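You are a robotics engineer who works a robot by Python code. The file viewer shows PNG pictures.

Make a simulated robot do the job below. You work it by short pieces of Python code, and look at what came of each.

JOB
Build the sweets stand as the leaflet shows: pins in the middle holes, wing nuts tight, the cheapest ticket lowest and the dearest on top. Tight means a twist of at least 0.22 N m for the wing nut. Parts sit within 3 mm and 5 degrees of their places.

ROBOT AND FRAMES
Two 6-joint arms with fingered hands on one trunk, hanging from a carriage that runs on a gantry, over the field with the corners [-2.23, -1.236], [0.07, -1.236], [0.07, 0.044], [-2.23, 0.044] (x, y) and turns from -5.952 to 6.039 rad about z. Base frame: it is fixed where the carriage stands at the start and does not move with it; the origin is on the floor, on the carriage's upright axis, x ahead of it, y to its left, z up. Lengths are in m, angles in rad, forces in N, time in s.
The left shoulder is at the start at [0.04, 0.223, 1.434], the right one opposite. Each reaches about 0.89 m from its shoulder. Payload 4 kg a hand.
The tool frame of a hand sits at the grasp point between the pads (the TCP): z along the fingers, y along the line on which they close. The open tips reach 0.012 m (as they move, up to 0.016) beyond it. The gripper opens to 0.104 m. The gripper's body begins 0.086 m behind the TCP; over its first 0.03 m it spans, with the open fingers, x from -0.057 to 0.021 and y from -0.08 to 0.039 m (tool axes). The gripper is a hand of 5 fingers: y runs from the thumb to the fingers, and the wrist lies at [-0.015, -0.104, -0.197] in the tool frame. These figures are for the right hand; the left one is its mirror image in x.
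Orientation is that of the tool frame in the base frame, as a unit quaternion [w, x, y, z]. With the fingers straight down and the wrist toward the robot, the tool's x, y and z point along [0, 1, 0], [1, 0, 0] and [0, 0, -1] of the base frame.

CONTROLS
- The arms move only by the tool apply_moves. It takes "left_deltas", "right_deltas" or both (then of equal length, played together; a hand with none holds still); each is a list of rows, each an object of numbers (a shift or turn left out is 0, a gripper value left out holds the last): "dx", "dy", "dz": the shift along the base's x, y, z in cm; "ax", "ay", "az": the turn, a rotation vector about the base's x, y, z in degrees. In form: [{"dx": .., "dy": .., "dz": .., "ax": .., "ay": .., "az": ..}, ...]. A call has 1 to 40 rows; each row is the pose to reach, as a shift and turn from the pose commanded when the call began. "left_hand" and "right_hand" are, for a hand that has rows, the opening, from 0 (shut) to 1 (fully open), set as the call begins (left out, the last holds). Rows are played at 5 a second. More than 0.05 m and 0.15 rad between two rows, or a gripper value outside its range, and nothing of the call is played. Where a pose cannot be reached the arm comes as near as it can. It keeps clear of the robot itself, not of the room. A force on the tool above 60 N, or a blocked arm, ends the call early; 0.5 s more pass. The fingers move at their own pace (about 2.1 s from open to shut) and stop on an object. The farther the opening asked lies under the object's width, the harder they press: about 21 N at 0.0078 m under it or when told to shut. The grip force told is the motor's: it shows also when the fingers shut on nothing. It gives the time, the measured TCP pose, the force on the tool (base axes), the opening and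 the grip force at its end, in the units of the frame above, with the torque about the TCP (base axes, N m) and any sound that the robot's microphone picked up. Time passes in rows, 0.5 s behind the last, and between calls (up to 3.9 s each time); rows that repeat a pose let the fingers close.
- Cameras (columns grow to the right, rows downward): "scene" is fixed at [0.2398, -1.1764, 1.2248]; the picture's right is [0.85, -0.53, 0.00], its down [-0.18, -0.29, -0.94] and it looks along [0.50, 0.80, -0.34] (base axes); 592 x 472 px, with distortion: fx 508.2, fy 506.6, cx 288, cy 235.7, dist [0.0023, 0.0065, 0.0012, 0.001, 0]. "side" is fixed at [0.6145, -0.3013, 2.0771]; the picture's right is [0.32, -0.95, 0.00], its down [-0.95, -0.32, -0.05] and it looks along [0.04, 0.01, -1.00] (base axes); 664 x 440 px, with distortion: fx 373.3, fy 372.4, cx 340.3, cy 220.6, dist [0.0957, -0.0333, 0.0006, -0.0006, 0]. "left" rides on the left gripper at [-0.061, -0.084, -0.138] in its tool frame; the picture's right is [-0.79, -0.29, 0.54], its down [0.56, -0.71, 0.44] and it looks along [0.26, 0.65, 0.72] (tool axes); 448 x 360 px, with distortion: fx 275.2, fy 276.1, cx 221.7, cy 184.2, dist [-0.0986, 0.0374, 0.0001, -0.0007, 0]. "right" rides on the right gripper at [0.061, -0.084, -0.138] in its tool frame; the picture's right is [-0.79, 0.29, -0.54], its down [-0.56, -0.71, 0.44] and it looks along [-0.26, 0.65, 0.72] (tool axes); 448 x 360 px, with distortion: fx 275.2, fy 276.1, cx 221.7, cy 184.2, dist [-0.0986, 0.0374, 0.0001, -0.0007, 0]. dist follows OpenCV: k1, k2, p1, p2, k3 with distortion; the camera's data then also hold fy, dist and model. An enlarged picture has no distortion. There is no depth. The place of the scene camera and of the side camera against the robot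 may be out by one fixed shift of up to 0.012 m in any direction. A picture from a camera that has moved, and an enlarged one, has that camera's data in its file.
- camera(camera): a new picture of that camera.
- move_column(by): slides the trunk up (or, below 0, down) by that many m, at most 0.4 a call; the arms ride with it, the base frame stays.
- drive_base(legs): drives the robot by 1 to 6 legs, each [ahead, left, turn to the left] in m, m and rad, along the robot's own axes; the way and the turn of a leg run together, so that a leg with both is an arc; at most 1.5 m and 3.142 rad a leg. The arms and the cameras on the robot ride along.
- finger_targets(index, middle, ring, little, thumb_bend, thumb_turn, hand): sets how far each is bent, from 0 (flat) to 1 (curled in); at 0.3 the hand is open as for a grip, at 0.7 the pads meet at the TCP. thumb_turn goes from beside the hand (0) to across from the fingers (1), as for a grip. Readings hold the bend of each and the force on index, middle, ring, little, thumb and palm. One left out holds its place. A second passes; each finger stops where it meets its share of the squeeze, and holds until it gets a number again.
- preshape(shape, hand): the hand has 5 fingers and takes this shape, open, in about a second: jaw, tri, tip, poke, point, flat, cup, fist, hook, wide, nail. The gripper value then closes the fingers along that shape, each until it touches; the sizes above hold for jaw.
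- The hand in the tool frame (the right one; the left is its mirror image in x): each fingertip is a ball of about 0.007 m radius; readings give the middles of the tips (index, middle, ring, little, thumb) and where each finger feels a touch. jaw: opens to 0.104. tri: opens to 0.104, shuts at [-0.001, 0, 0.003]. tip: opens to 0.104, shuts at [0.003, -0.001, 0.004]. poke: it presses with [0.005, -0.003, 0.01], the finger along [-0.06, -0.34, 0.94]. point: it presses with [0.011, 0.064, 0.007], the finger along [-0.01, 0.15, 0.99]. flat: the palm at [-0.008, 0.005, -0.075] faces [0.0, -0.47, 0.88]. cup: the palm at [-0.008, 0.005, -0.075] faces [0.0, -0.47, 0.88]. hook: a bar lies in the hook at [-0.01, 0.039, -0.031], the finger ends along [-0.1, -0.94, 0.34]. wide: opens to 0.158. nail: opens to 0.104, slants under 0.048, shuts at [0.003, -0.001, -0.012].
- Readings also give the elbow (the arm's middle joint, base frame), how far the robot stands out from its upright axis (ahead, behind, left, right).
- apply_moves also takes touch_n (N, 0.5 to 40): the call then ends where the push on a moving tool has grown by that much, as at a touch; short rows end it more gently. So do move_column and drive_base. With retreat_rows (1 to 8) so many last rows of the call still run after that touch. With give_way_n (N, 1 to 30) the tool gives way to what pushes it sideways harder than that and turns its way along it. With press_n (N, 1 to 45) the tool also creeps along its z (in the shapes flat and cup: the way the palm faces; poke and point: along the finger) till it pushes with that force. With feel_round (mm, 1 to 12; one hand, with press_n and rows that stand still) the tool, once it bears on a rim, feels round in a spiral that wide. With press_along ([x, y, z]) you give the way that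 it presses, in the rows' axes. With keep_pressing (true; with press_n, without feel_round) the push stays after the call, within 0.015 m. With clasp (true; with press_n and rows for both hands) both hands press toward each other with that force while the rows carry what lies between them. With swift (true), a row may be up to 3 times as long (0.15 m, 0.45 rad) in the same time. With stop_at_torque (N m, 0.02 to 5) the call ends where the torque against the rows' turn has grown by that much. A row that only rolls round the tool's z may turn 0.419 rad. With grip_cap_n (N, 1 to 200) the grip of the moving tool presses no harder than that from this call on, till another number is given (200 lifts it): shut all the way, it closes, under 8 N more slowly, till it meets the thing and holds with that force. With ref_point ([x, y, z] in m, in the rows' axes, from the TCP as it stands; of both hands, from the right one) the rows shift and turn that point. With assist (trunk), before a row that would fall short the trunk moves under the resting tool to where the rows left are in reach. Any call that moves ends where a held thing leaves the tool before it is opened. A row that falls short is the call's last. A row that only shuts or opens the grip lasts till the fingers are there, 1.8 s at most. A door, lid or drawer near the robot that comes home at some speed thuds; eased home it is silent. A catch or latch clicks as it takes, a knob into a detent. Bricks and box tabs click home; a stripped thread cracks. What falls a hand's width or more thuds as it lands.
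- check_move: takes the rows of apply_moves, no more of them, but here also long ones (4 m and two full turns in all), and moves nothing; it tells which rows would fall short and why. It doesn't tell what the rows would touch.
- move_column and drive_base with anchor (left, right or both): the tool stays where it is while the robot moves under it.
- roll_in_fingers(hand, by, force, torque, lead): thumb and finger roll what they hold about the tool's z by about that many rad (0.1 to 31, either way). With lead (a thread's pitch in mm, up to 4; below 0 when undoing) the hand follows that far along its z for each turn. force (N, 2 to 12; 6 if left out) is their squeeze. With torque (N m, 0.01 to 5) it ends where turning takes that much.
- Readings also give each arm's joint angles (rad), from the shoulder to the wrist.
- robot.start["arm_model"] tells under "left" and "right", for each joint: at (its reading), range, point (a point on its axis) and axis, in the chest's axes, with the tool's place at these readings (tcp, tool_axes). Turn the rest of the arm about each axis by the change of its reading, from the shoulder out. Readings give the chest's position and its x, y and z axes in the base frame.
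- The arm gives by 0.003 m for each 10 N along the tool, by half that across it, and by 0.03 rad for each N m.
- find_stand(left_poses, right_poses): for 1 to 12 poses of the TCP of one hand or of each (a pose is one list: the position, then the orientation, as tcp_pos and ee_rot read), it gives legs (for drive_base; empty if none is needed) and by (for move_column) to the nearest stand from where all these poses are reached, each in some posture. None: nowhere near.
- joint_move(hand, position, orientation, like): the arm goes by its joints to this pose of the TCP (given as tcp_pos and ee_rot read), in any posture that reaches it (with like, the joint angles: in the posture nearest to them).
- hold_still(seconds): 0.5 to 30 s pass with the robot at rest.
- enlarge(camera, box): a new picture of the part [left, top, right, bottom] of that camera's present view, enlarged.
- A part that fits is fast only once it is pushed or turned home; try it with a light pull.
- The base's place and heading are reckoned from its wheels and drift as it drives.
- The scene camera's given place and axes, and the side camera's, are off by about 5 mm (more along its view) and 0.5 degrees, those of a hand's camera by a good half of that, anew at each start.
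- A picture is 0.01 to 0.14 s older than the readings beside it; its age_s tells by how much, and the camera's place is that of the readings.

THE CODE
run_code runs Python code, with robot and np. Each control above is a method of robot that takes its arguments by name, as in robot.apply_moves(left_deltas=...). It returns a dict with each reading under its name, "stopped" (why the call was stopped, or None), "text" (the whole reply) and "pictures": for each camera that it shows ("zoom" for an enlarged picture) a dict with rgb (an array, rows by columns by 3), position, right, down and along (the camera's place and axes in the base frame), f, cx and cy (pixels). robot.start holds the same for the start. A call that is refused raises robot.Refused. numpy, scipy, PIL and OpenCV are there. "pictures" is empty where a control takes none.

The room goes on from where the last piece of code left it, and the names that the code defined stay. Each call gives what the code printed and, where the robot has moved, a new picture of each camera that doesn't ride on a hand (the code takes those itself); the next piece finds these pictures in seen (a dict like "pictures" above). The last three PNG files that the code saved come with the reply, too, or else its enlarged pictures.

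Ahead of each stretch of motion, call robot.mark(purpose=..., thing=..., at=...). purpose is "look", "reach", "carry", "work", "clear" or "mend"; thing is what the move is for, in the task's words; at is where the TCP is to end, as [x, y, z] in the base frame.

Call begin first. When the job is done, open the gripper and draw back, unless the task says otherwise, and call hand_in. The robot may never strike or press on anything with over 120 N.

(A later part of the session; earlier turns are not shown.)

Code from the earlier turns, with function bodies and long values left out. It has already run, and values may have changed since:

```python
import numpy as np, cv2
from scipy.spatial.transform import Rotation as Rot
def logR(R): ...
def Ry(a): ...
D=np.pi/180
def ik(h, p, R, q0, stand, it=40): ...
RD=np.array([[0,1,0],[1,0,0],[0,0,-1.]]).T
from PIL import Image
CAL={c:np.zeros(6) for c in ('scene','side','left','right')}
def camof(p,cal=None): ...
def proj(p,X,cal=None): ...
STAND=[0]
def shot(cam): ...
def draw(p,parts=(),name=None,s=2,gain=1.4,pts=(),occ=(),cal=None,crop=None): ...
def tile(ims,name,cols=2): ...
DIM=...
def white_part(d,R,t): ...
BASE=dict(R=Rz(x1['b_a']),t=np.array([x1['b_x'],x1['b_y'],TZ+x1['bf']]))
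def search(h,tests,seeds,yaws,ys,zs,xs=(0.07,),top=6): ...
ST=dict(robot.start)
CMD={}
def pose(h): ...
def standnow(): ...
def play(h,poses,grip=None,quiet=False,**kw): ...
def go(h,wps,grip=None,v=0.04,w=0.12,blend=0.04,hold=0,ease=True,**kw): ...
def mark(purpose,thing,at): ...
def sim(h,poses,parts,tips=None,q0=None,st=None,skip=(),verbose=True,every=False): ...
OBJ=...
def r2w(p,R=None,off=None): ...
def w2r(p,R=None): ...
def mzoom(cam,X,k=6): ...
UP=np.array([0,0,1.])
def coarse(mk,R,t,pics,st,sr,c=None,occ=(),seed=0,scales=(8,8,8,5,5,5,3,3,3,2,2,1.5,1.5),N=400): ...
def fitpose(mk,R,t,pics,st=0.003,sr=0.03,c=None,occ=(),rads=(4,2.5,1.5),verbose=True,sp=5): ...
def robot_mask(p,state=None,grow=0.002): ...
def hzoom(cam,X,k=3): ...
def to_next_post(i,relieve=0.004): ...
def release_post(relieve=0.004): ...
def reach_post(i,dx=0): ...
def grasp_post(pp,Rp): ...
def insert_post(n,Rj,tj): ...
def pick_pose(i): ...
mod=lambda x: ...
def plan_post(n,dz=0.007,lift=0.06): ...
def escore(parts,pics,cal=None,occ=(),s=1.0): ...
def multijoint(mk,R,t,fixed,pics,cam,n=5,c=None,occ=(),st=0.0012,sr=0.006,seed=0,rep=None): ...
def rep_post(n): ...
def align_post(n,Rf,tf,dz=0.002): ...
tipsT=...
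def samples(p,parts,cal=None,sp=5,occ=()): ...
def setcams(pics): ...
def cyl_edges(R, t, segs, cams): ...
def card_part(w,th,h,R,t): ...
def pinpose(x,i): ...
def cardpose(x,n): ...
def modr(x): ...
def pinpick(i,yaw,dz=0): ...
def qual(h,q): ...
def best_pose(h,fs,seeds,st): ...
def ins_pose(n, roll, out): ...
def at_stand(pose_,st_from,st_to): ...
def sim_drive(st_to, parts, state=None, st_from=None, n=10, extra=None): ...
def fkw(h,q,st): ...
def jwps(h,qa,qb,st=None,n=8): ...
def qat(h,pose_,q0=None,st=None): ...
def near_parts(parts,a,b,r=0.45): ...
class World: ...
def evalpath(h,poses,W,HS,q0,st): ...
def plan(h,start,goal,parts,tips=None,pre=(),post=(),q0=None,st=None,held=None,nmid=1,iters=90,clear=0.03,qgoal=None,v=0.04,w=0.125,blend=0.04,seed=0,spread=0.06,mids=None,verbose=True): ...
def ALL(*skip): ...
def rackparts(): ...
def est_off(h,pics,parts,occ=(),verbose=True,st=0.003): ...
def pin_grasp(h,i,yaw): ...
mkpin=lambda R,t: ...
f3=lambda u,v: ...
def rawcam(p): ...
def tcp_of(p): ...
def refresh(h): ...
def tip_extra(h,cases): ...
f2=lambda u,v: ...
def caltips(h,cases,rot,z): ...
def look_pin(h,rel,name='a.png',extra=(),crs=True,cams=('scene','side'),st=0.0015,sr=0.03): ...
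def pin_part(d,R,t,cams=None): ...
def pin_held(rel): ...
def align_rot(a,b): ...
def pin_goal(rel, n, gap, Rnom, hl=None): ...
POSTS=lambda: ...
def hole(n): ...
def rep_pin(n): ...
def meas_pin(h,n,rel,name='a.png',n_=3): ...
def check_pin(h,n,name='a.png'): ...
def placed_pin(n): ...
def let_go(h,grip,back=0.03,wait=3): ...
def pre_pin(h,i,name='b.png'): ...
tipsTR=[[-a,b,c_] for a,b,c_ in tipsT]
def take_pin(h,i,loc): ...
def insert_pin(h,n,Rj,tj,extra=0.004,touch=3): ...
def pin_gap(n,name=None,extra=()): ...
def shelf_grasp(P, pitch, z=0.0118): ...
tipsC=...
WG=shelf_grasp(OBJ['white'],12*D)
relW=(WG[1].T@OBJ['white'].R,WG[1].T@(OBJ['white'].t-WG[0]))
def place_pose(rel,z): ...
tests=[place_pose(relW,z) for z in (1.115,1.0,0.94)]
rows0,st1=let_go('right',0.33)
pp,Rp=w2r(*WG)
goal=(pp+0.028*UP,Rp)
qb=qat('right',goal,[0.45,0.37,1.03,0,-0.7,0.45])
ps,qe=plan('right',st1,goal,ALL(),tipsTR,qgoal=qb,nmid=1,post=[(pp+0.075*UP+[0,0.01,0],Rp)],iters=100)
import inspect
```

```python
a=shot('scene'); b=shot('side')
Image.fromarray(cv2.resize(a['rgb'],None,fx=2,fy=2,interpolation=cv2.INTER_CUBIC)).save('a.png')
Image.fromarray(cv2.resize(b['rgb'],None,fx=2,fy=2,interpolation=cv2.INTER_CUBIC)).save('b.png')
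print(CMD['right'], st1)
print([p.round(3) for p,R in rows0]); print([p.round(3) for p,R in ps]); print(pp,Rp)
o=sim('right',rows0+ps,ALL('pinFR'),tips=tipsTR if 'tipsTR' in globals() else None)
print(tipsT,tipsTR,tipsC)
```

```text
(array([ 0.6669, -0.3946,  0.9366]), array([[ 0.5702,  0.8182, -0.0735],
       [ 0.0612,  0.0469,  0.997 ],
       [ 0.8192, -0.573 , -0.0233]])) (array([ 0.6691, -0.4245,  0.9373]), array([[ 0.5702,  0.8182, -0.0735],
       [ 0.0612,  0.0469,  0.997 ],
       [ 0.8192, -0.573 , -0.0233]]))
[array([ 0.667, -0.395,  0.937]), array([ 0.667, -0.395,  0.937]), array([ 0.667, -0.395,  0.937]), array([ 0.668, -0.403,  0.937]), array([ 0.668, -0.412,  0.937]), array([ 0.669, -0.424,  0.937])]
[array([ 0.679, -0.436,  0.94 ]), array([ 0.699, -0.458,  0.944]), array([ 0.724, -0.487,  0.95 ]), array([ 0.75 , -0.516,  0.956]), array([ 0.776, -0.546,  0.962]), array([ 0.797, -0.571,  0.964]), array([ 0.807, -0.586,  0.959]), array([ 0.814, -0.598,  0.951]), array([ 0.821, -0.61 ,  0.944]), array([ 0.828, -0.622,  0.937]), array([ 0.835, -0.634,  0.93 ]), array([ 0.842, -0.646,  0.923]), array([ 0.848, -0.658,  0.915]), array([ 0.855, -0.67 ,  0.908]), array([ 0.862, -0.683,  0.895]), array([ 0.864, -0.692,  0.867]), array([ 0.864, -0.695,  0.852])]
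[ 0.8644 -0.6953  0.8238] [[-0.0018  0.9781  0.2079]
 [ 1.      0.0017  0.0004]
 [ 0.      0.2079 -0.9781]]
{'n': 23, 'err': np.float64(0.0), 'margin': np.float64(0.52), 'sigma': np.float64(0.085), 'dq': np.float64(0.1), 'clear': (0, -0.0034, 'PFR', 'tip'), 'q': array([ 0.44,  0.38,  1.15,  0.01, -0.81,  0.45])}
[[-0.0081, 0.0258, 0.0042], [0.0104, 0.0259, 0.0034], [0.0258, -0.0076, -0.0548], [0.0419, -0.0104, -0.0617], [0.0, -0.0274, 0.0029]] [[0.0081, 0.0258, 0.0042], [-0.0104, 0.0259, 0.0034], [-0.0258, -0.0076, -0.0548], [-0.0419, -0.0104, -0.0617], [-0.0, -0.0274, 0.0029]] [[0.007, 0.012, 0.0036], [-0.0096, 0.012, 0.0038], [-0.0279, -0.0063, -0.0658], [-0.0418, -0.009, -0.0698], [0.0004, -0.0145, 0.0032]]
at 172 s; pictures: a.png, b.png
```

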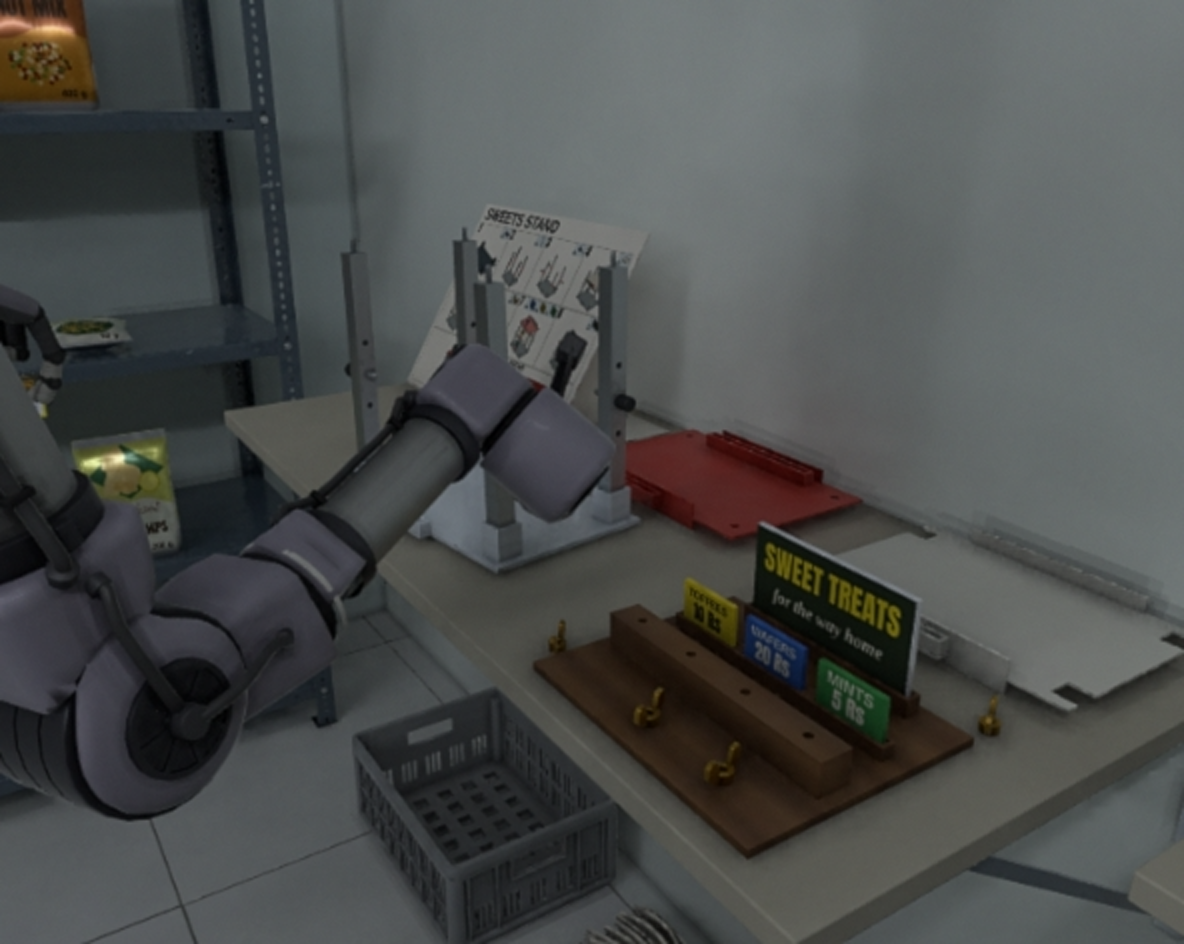

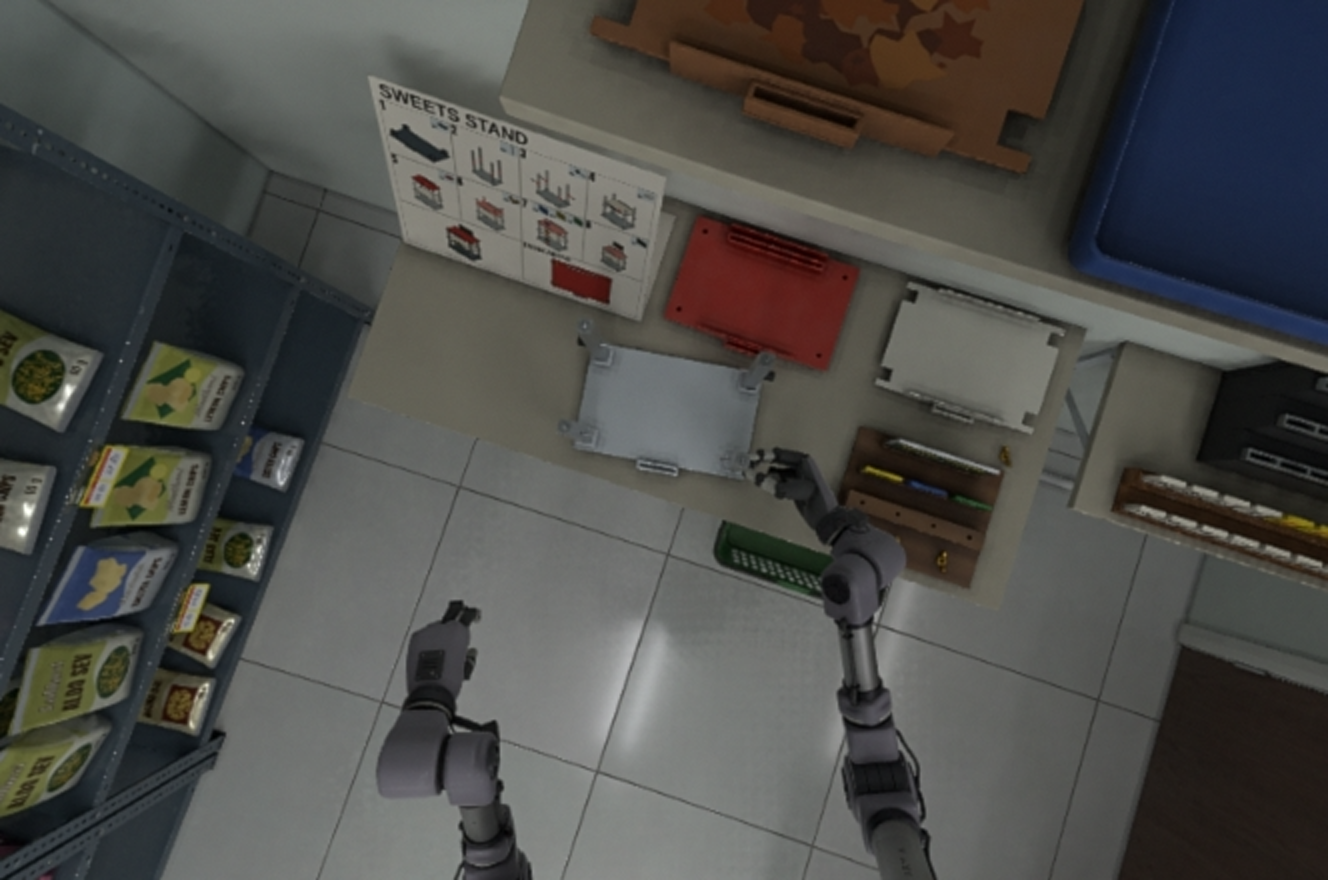

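```python
mark('clear','pin',st1[0]); r=play('right',rows0,grip=0.33)
if not r['stopped']:
    mark('reach','middle shelf',pp); r=play('right',ps)
hp=shot('right'); robot_mask(hp)
W=OBJ['white']
draw(hp,[W],'h.png',s=3)
z1=hzoom('right',WG[0],2.5); draw(z1,[W],'h2.png',s=2)
print(ST['right_fingertips'])
```

```text
t=175.0 right p [ 0.6671 -0.4226  0.9377] err mm [-2.   1.9  0.4] deg [-0.04 -0.23  0.19] F [-0.2, -0.2, 0.1] T [0.05, 0.02, 0.03] w 0.0351 g 0.1 ff [0.0, 0.1, 0.1, 0.1, 0.1, 0.0] q [ 0.09  0.2   1.8   0.92 -0.88  1.34] chest z 1.2954 stopped None
    {"right joints allow a turn about the tool's z of": [2.269, -0.524]}
t=178.9 right p [ 0.8629 -0.6936  0.8544] err mm [-1.5  1.7  2.6] deg [ 0.25  0.23 -0.16] F [-0.7, -0.4, 0.1] T [0.01, 0.01, -0.01] w 0.0351 g 0.0 ff [0.0, 0.0, 0.0, 0.0, 0.1, 0.1] q [ 0.43  0.38  1.17  0.01 -0.82  0.46] chest z 1.2954 stopped None
    {"right joints allow a turn about the tool's z of": [1.396, -1.222]}
[[0.0081, 0.0245, 0.0032], [-0.0103, 0.0239, 0.0049], [-0.0257, -0.0071, -0.0551], [-0.0415, -0.0099, -0.0625], [-0.0004, -0.0254, 0.0027]]
at 179 s; pictures: scene, side, h.png, h2.png
```

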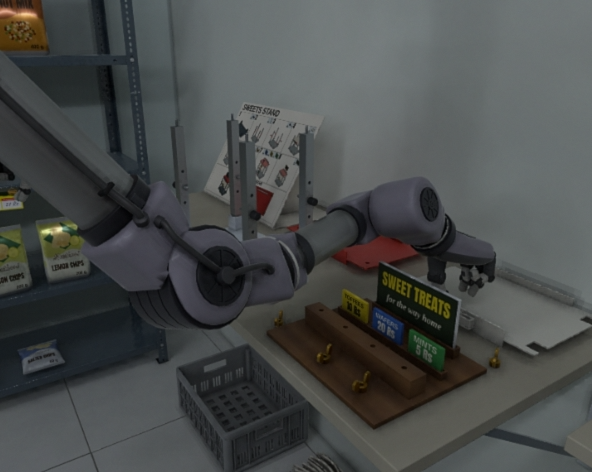

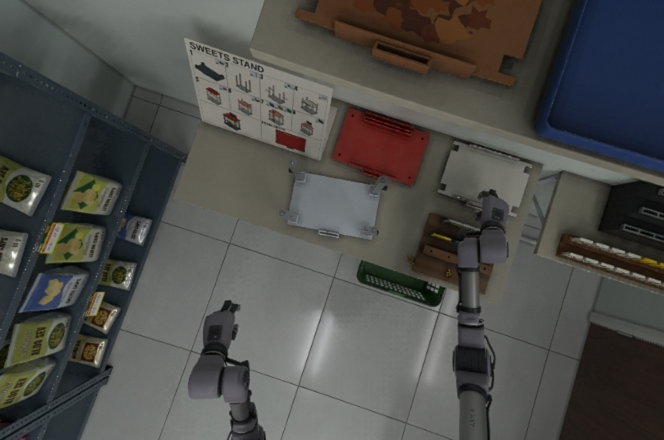

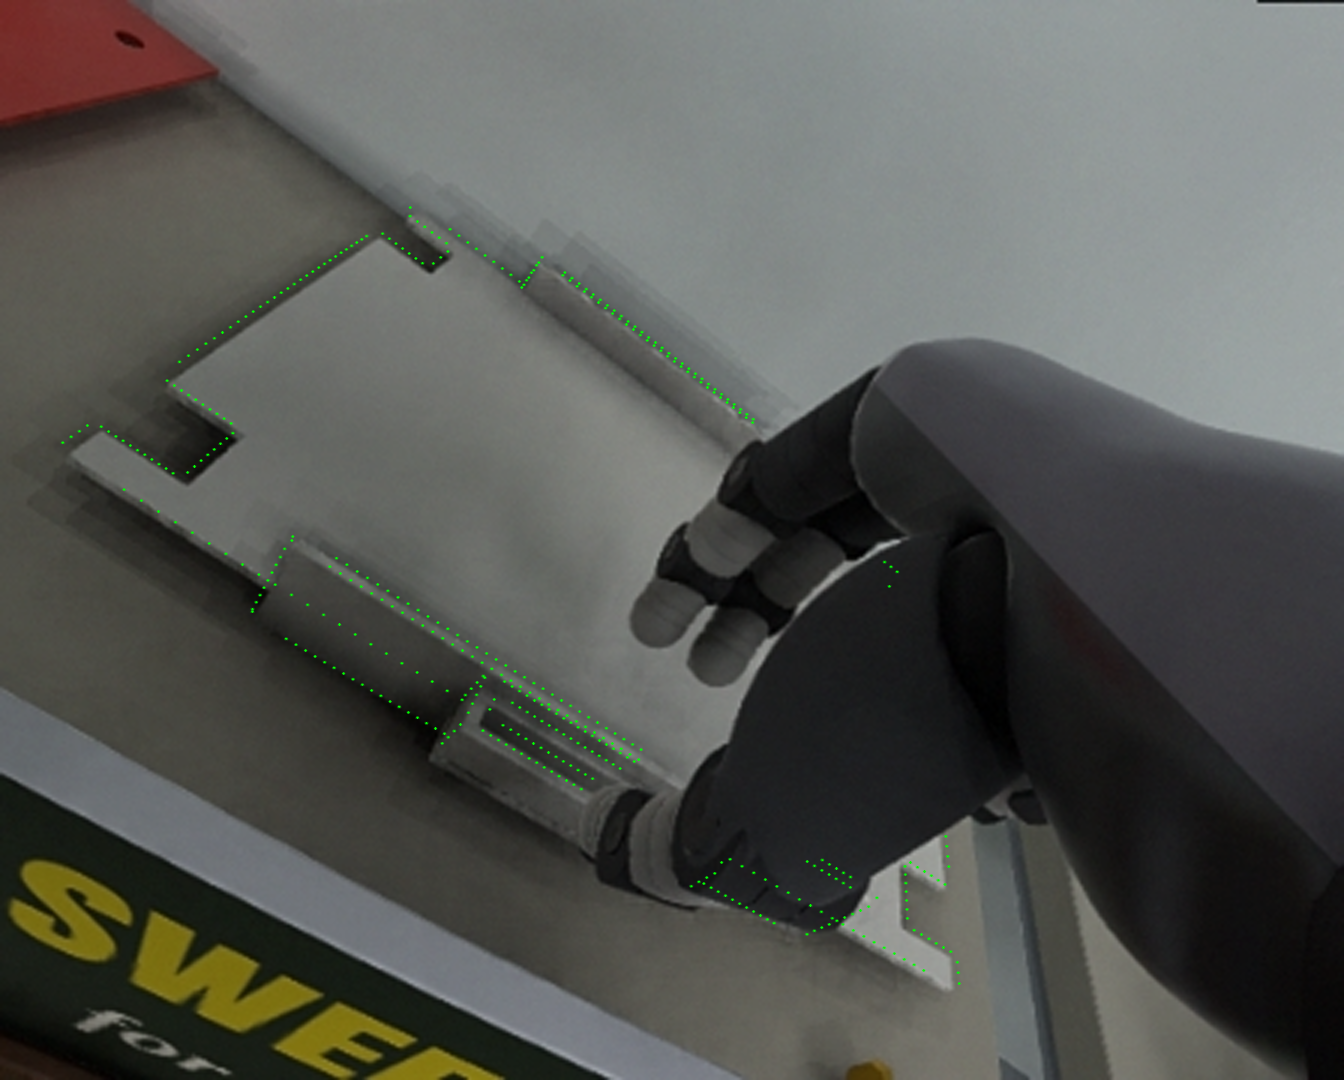

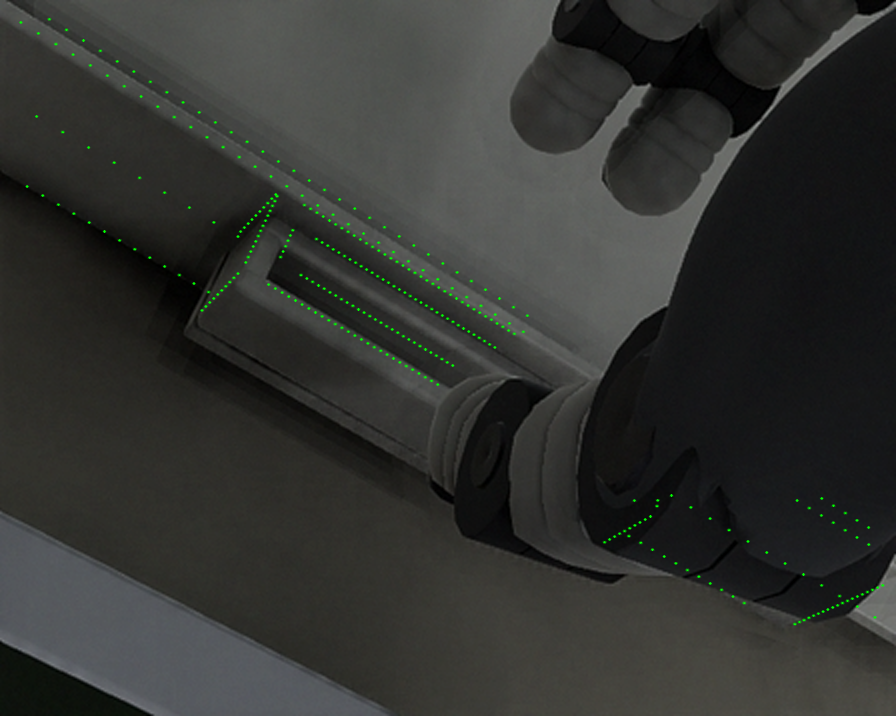

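```python
print(tcp_of(hp)[0], CMD['right'][0], tcp_of(z1)[0])
refresh('right')
hp=robot_mask(shot('right')); z1=hzoom('right',WG[0]+np.array([0,0.05,0]),2.0); z2=hzoom('right',W.t+np.array([0.05,0.08,0]),2.0); z3=hzoom('right',W.t+np.array([-0.07,-0.12,0]),3.0)
s1=mzoom('side',W.t,4); s2=mzoom('scene',W.t,3)
mkW=lambda R,t: white_part(DIM,R,t)
occ=[OBJ['sign']]
R1,t1=coarse(mkW,W.R,W.t,[hp,z1,z2],0.002,0.004,occ=occ)
R1,t1=fitpose(mkW,R1,t1,[hp,z1,z2,z3],st=0.002,sr=0.003,occ=occ)
print(t1-W.t, logR(R1@W.R.T)/D)
W1=mkW(R1,t1)
draw(z1,[W1],'h2.png',s=2); draw(hp,[W1],'h.png',s=3); draw(s2,[W],'s.png',s=2,occ=occ)
```

```text
[ 0.8619 -0.6951  0.8526] [ 0.8644 -0.6953  0.8518] [ 0.8619 -0.6951  0.8526]
right n=223 med=0.28  right n=195 med=0.34  right n=189 med=0.20  right n=66 med=0.27
tx=0.0005(0.0001)  ty=-0.0004(0.0001)  tz=-0.0002(0.0001)  rx=0.0011(0.0011)  ry=-0.0013(0.0009)  rz=0.0004(0.0010)
[ 0.0017 -0.0016 -0.0032] [-0.0472 -0.0689 -0.279 ]
at 179 s; pictures: h2.png, h.png, s.png
```

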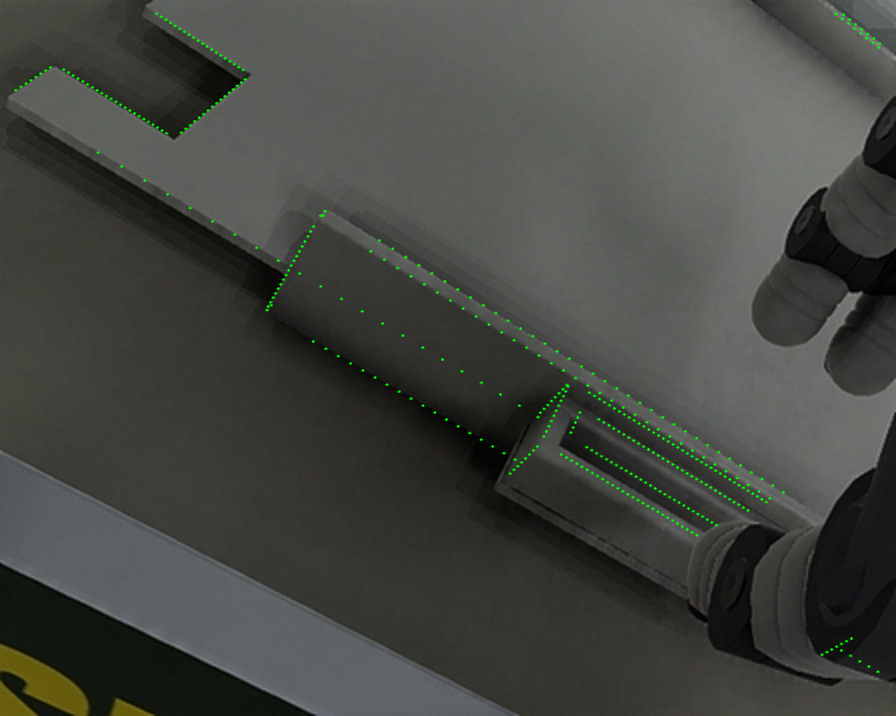

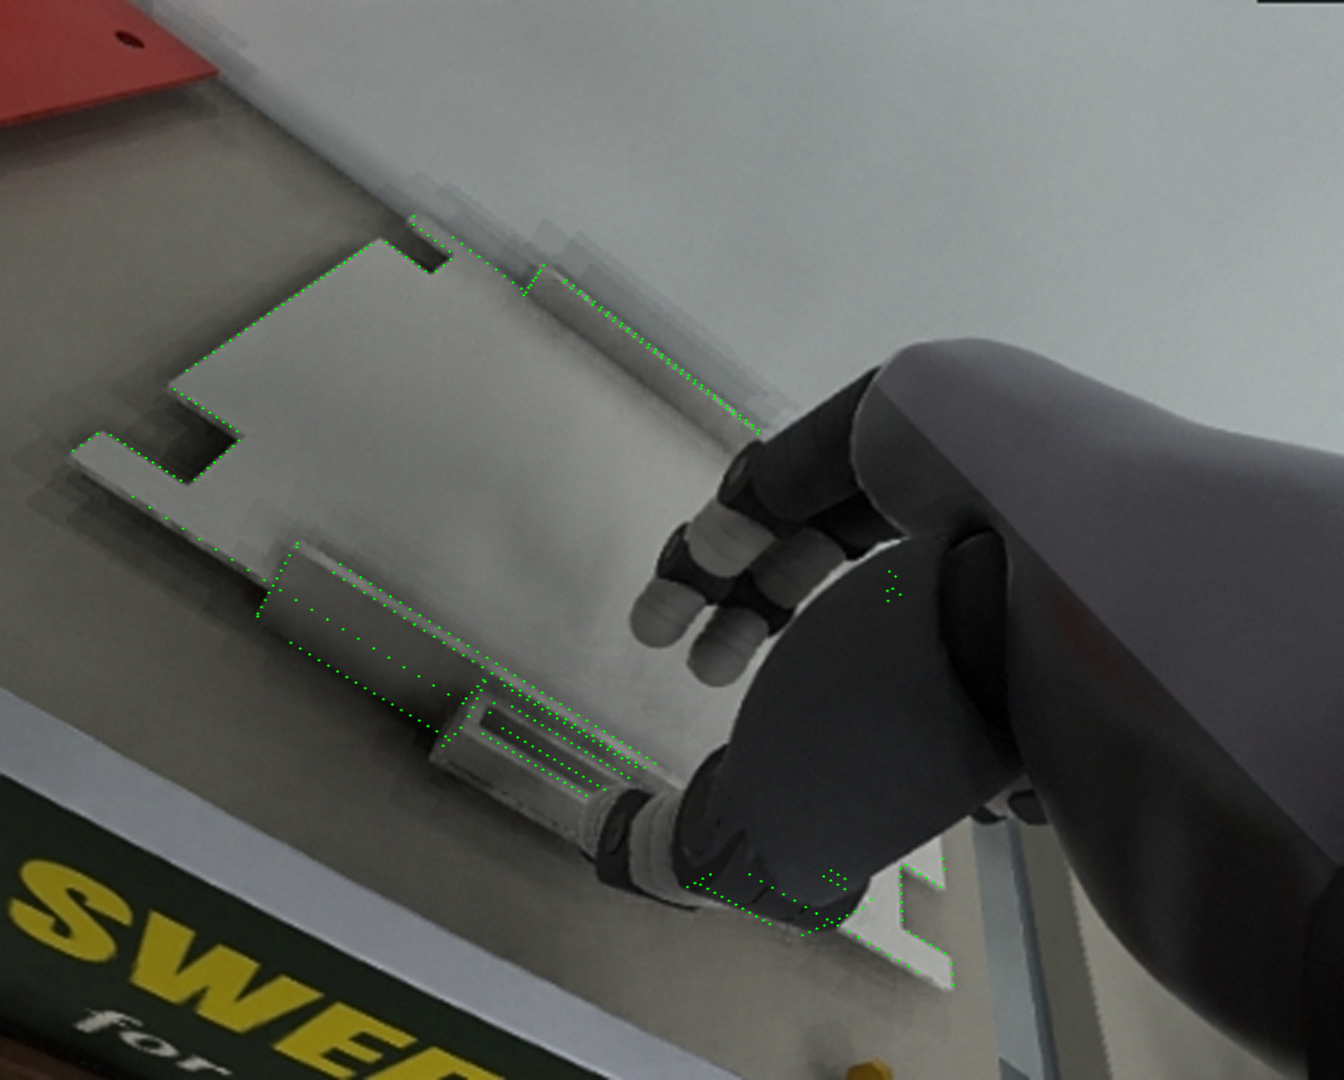

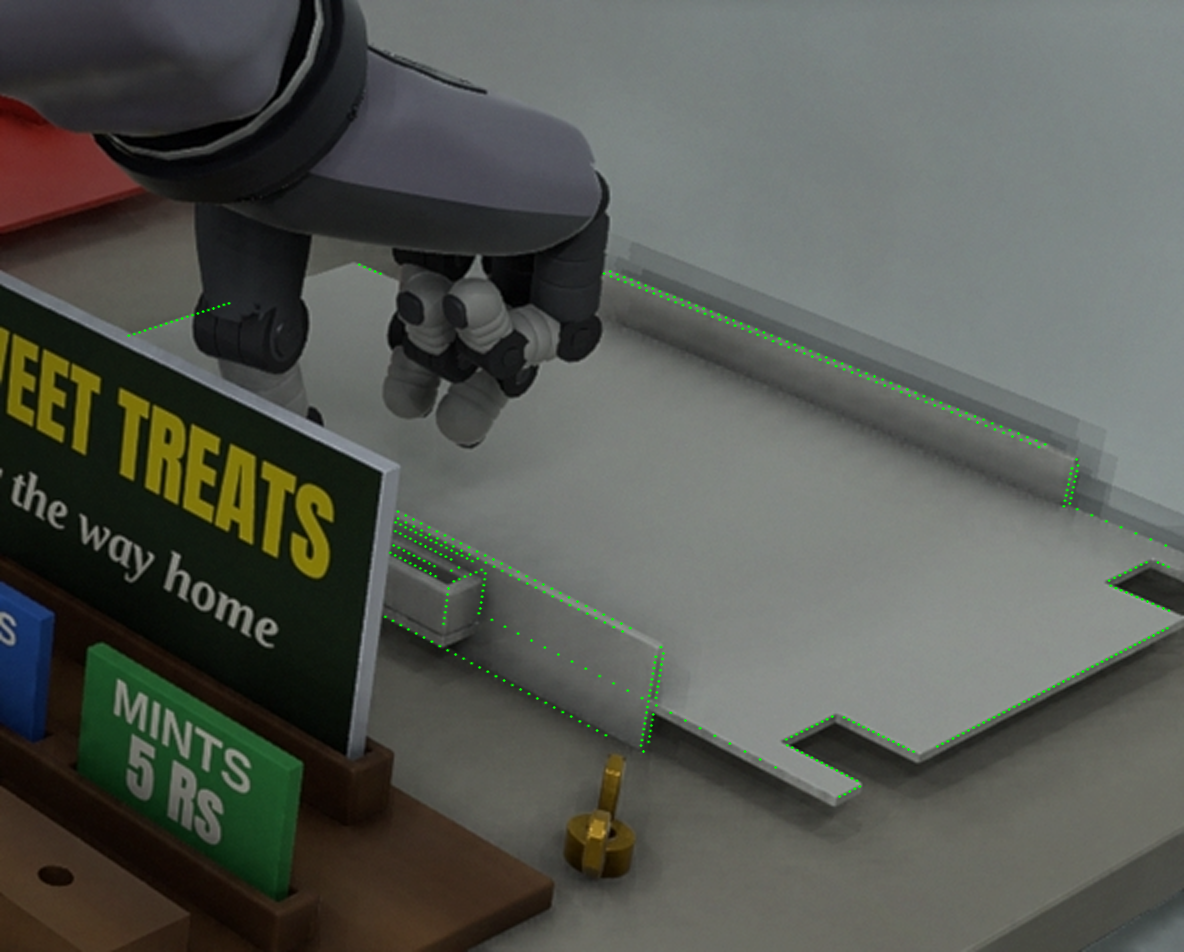

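```python
def tipsw(h,pose_=None):
    p,R=r2w(*(pose(h) if pose_ is None else pose_)); return np.array(ST[h+'_fingertips'])@R.T+p
def drawtips(p,h,name=None,s=2,gain=1.6,r=0.007,pose_=None,parts=(),occ=()):
    im=draw(p,parts,None,s=s,gain=gain,occ=occ); im=np.ascontiguousarray(im)
    o,Rc=camof(p)
    for X in tipsw(h,pose_):
        u,v=(proj(p,X)+0.5)*s-0.5; rr=p['f']*r/((X-o)@Rc[:,2])*s
        cv2.circle(im,(int(u*8),int(v*8)),int(rr*8),(255,0,255),1,cv2.LINE_AA,3)
    if name: Image.fromarray(im).save(name)
    return im
T=tipsw('right'); print(T)
s=mzoom('scene',T[0],6); drawtips(s,'right','s.png')
s=mzoom('side',T[0],6); drawtips(s,'right','s2.png',parts=[W])
hz=hzoom('right',T.mean(0),2.5); drawtips(hz,'right','h.png',pose_=tcp_of(hz))
```

```text
[[ 0.889  -0.6903  0.8545]
 [ 0.8887 -0.7087  0.8527]
 [ 0.846  -0.7242  0.9049]
 [ 0.8417 -0.74    0.9115]
 [ 0.84   -0.6987  0.8447]]
at 179 s; pictures: s.png, s2.png, h.png
```

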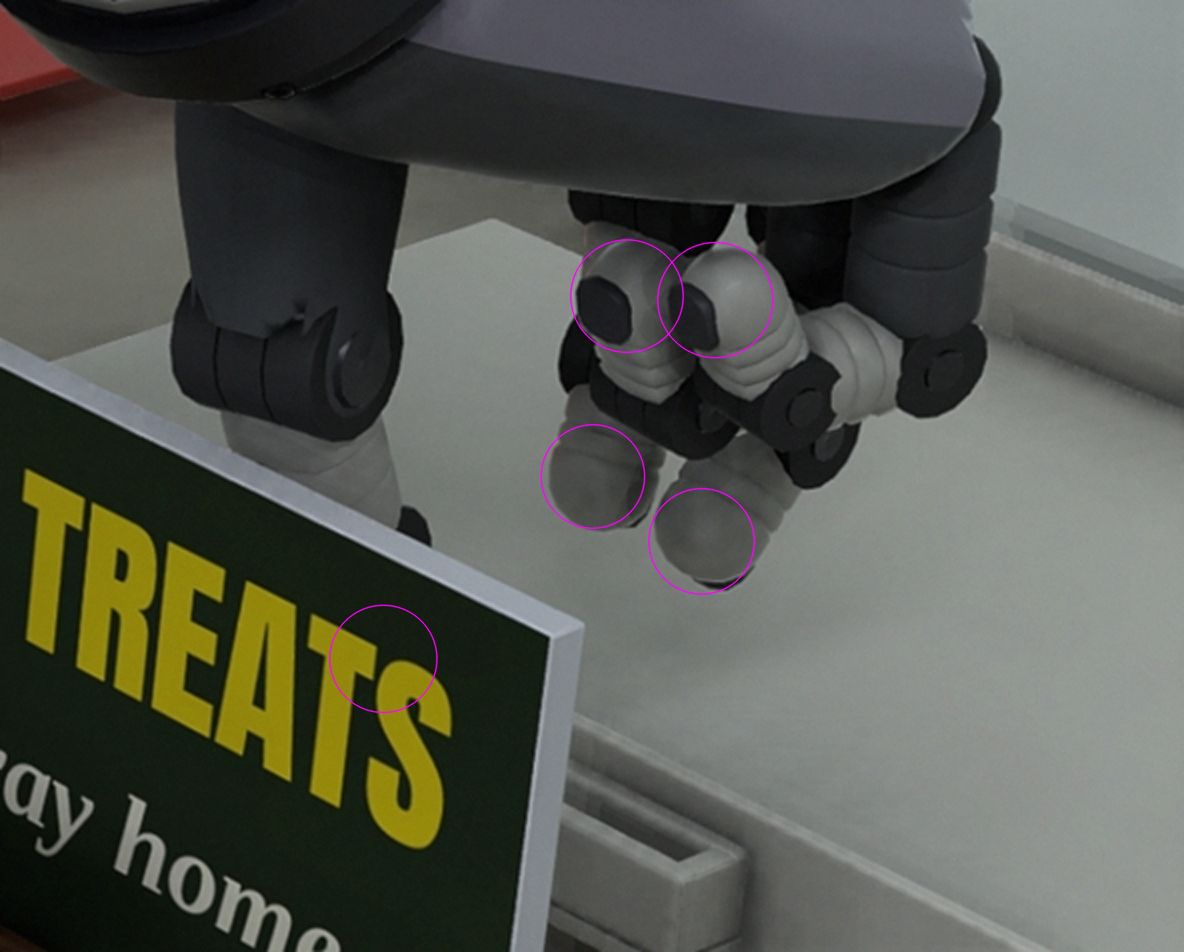

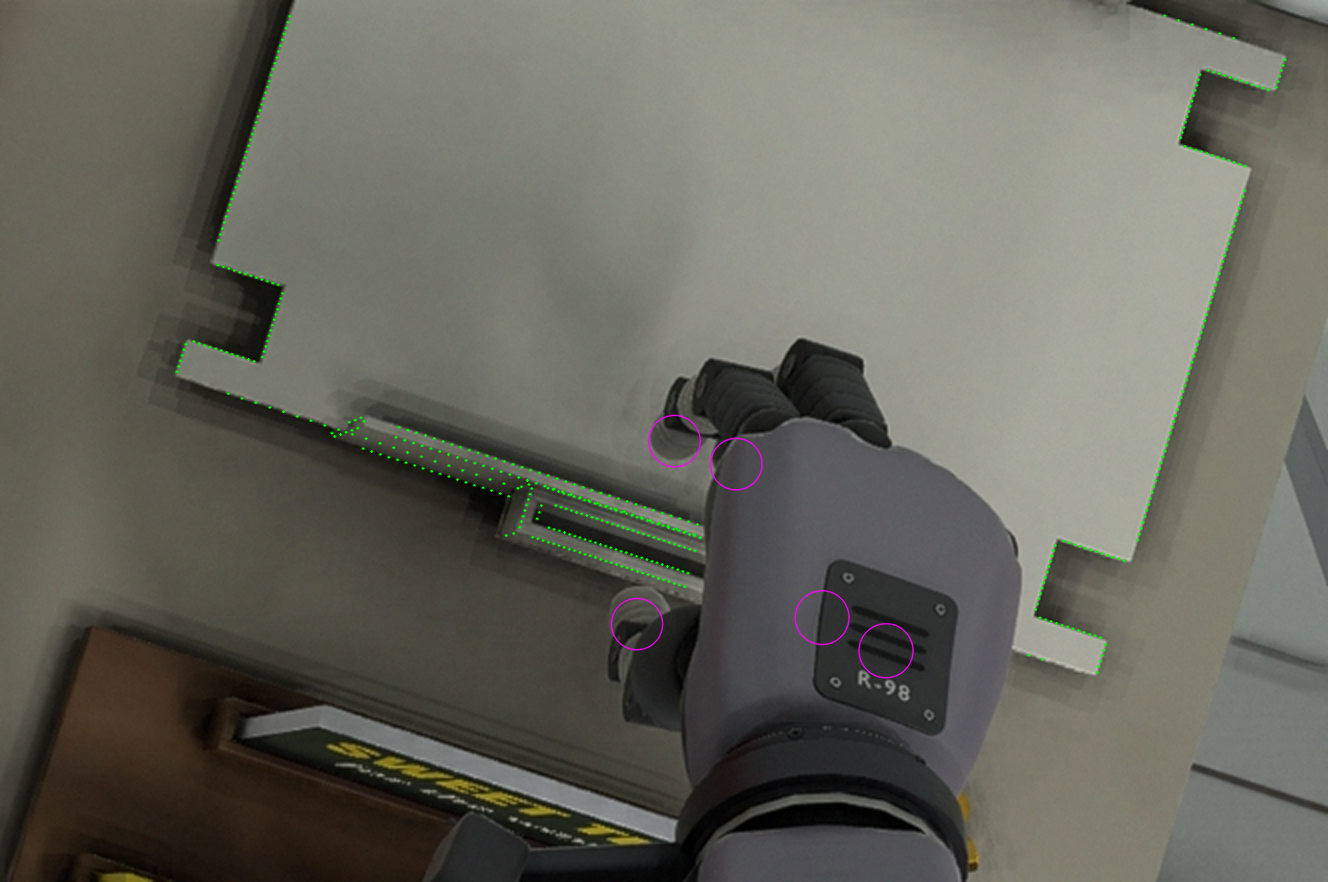

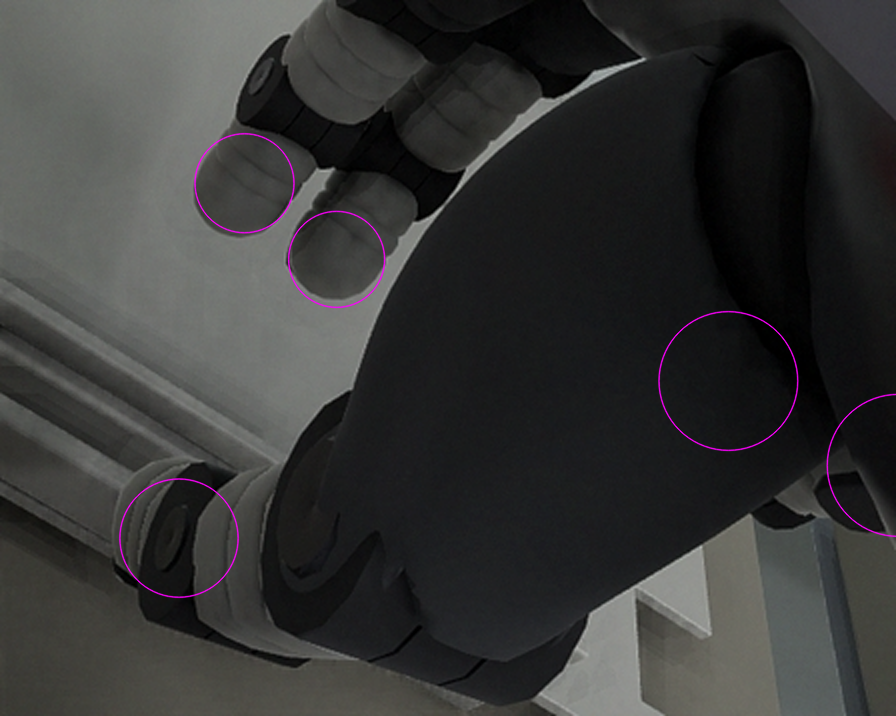

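```python
cur=tcp_of(hp)
tgt=pp+np.array([0.0007,-0.0005,-0.001])
CMD['right']=(cur[0].copy(),CMD['right'][1])   # re-base the command on the measured place
g=(tgt,Rp)
mark('reach','middle shelf',tgt)
r=go('right',[(tgt+[0,0,0.012],Rp),g],v=0.012,blend=0.01,touch_n=3)
print(r['stopped'])
if not r['stopped']:
    r=play('right',[g]*5,grip=0.0,grip_cap_n=200)
print(ST['right_fingertips'], ST.get('right_finger touches'))
T=tipsw('right')
s=mzoom('scene',T[0],6); drawtips(s,'right','s.png')
hz=hzoom('right',T.mean(0),2.0); drawtips(hz,'right','h.png',pose_=tcp_of(hz))
print([k for k in ST if k.startswith('right')])
```

```text
t=180.6 right p [ 0.8667 -0.6951  0.8225] err mm [ 1.6  0.7 -0.3] deg [ 0.33  0.15 -0.15] F [0.0, 0.6, 0.1] T [-0.01, 0.03, 0.01] w 0.0351 g 0.1 ff [0.0, 0.0, 0.0, 0.0, 0.0, 0.0] q [ 0.46  0.36  1.03 -0.01 -0.71  0.46] chest z 1.2954 stopped None
    {"right joints allow a turn about the tool's z of": [1.222, -1.047]}
None
t=182.6 right p [ 0.8676 -0.6955  0.8259] err mm [2.5 0.3 3.1] deg [ 0.   -0.18 -0.1 ] F [1.0, 0.8, 2.8] T [0.08, -0.02, 0.0] w 0.0086 g 21.0 ff [15.7, 8.3, 0.0, 0.0, 18.8, 0.0] q [ 0.45  0.36  1.04 -0.02 -0.72  0.46] chest z 1.2954 stopped None
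    {'left_mean force': [-0.04, -0.02, -0.02], 'right_mean force': [0.75, 0.26, 2.39], 'right_touch': [[0.0077, 0.0037, 0.006], [-0.0101, 0.002, 0.0024], None, None, [0.0002, -0.0152, 0.0025]], "right joints allow a turn about the tool's z of": [1.222, -1.047]}
[[0.0061, 0.0065, 0.0036], [-0.0102, 0.007, 0.0031], [-0.0263, -0.0074, -0.0603], [-0.042, -0.0099, -0.0663], [0.0007, -0.0201, 0.002]] None
['right_tcp_pos', 'right_ee_rot', 'right_force', 'right_wrist_torque', 'right_width', 'right_grip_force', 'right_shape', 'right_bend', 'right_finger forces', 'right_fingertips', 'right_joint angles', 'right_elbow', 'right_mean force', "right joints allow a turn about the tool's z of", 'right_touch']
at 183 s; pictures: scene, side, s.png, h.png
```

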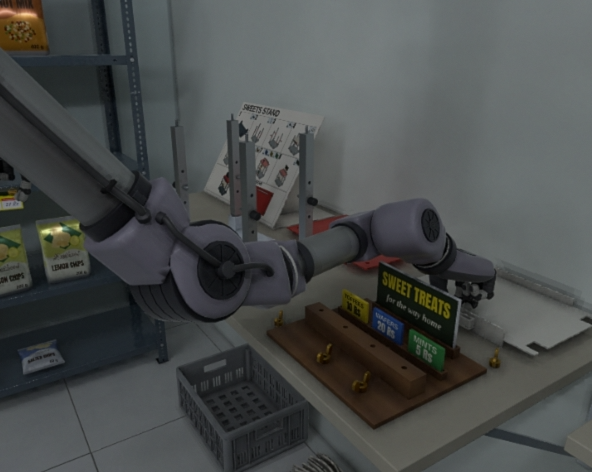

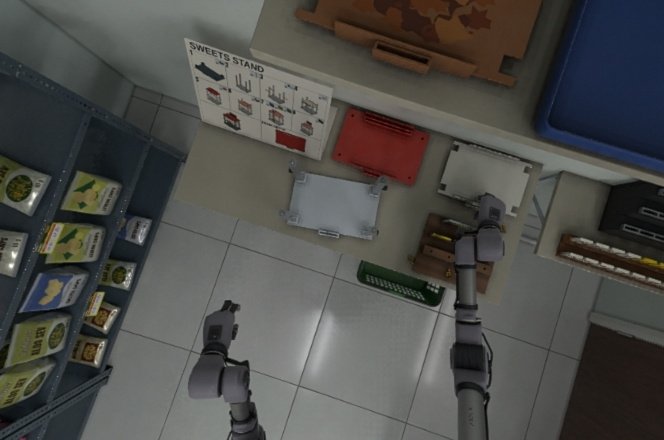

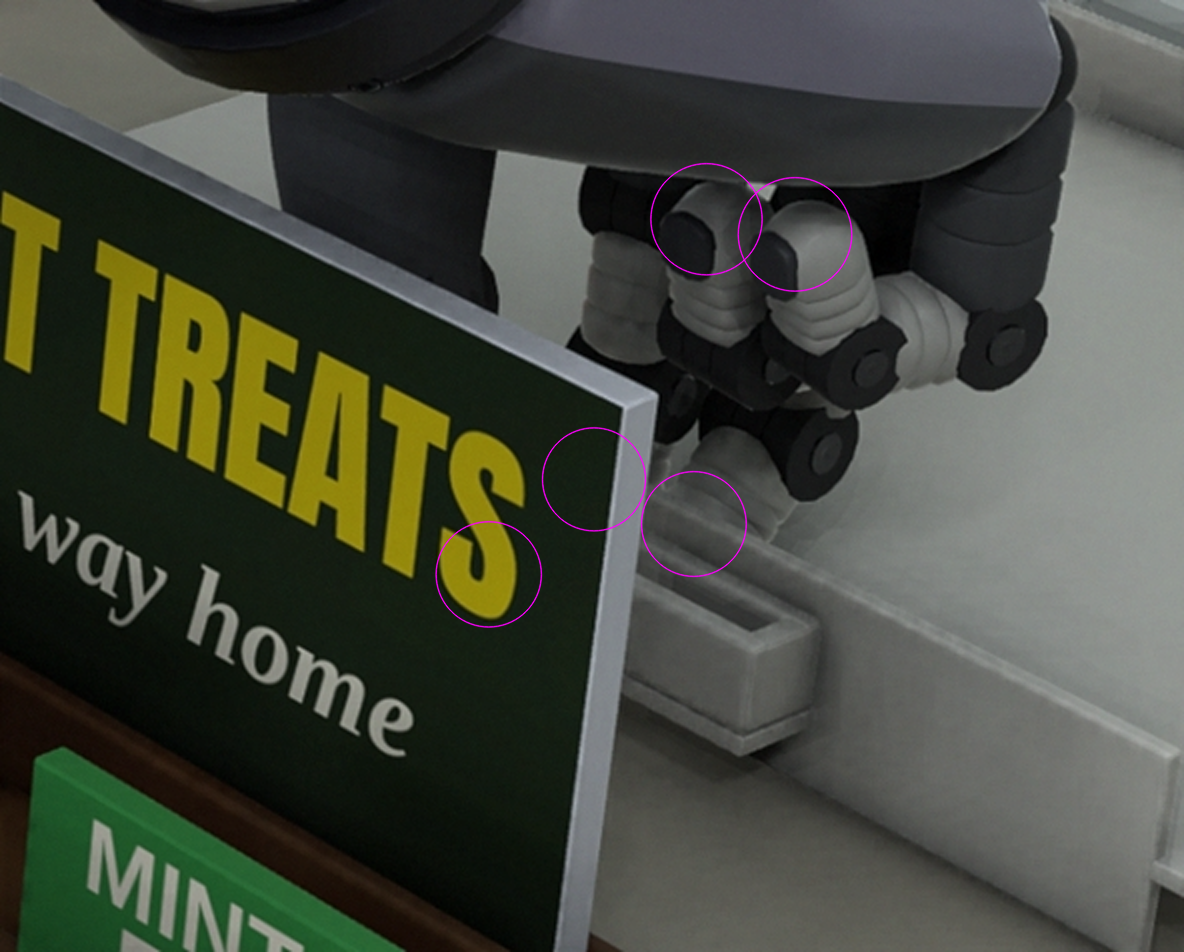

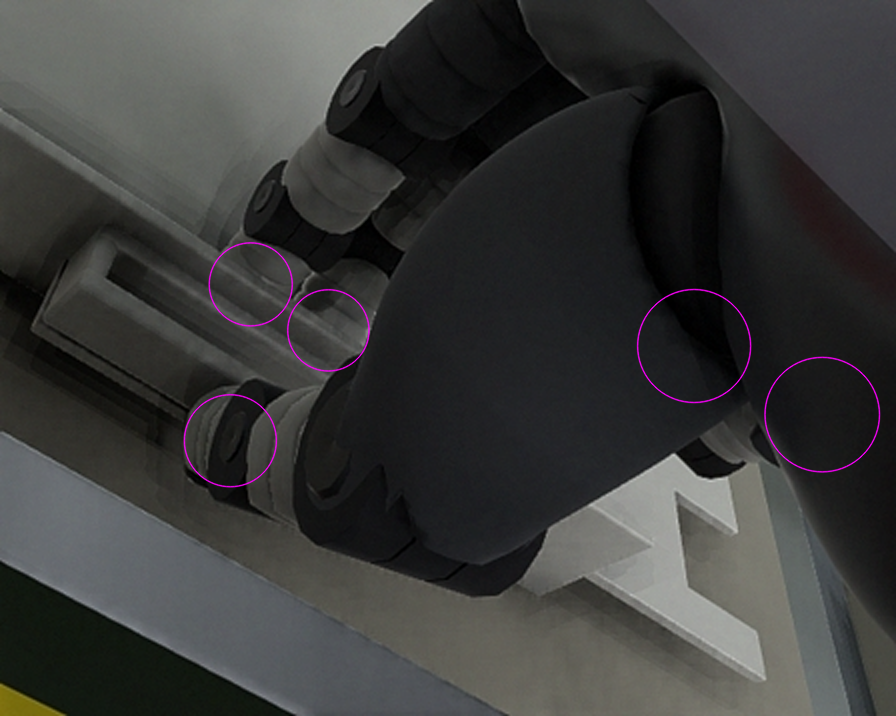

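```python
def fitW(mk,R,t,st=0.004,sr=0.02,occ=(),cams=('side','scene'),k=(4,3),hand=None,coarse_=True):
    pics=[mzoom(c,t,kk) for c,kk in zip(cams,k)]
    if coarse_: R,t=coarse(mk,R,t,pics,st,sr,occ=occ)
    R,t=fitpose(mk,R,t,pics,st=st,sr=sr,occ=occ)
    return R,t,pics
def rpy(R): return (Rot.from_matrix(R).as_euler('xyz')/D).round(2)
R2,t2,pics=fitW(mkW,W.R,W.t+[-0.005,0,0],occ=[OBJ['sign']])
print(t2-W.t,rpy(R2),rpy(W.R))
tile([draw(p,[mkW(R2,t2)],None,s=1.5,occ=[OBJ['sign']]) for p in pics],'t.png') if False else None
for i,p in enumerate(pics): draw(p,[mkW(R2,t2)],'t%d.png'%i,s=2,occ=[OBJ['sign']])
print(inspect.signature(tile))
```

```text
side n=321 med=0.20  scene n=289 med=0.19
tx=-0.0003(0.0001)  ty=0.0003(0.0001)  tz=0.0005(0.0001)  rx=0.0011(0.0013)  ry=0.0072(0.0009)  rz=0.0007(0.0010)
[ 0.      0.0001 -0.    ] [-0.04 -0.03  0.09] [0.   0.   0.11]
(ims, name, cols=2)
at 183 s; pictures: t0.png, t1.png
```

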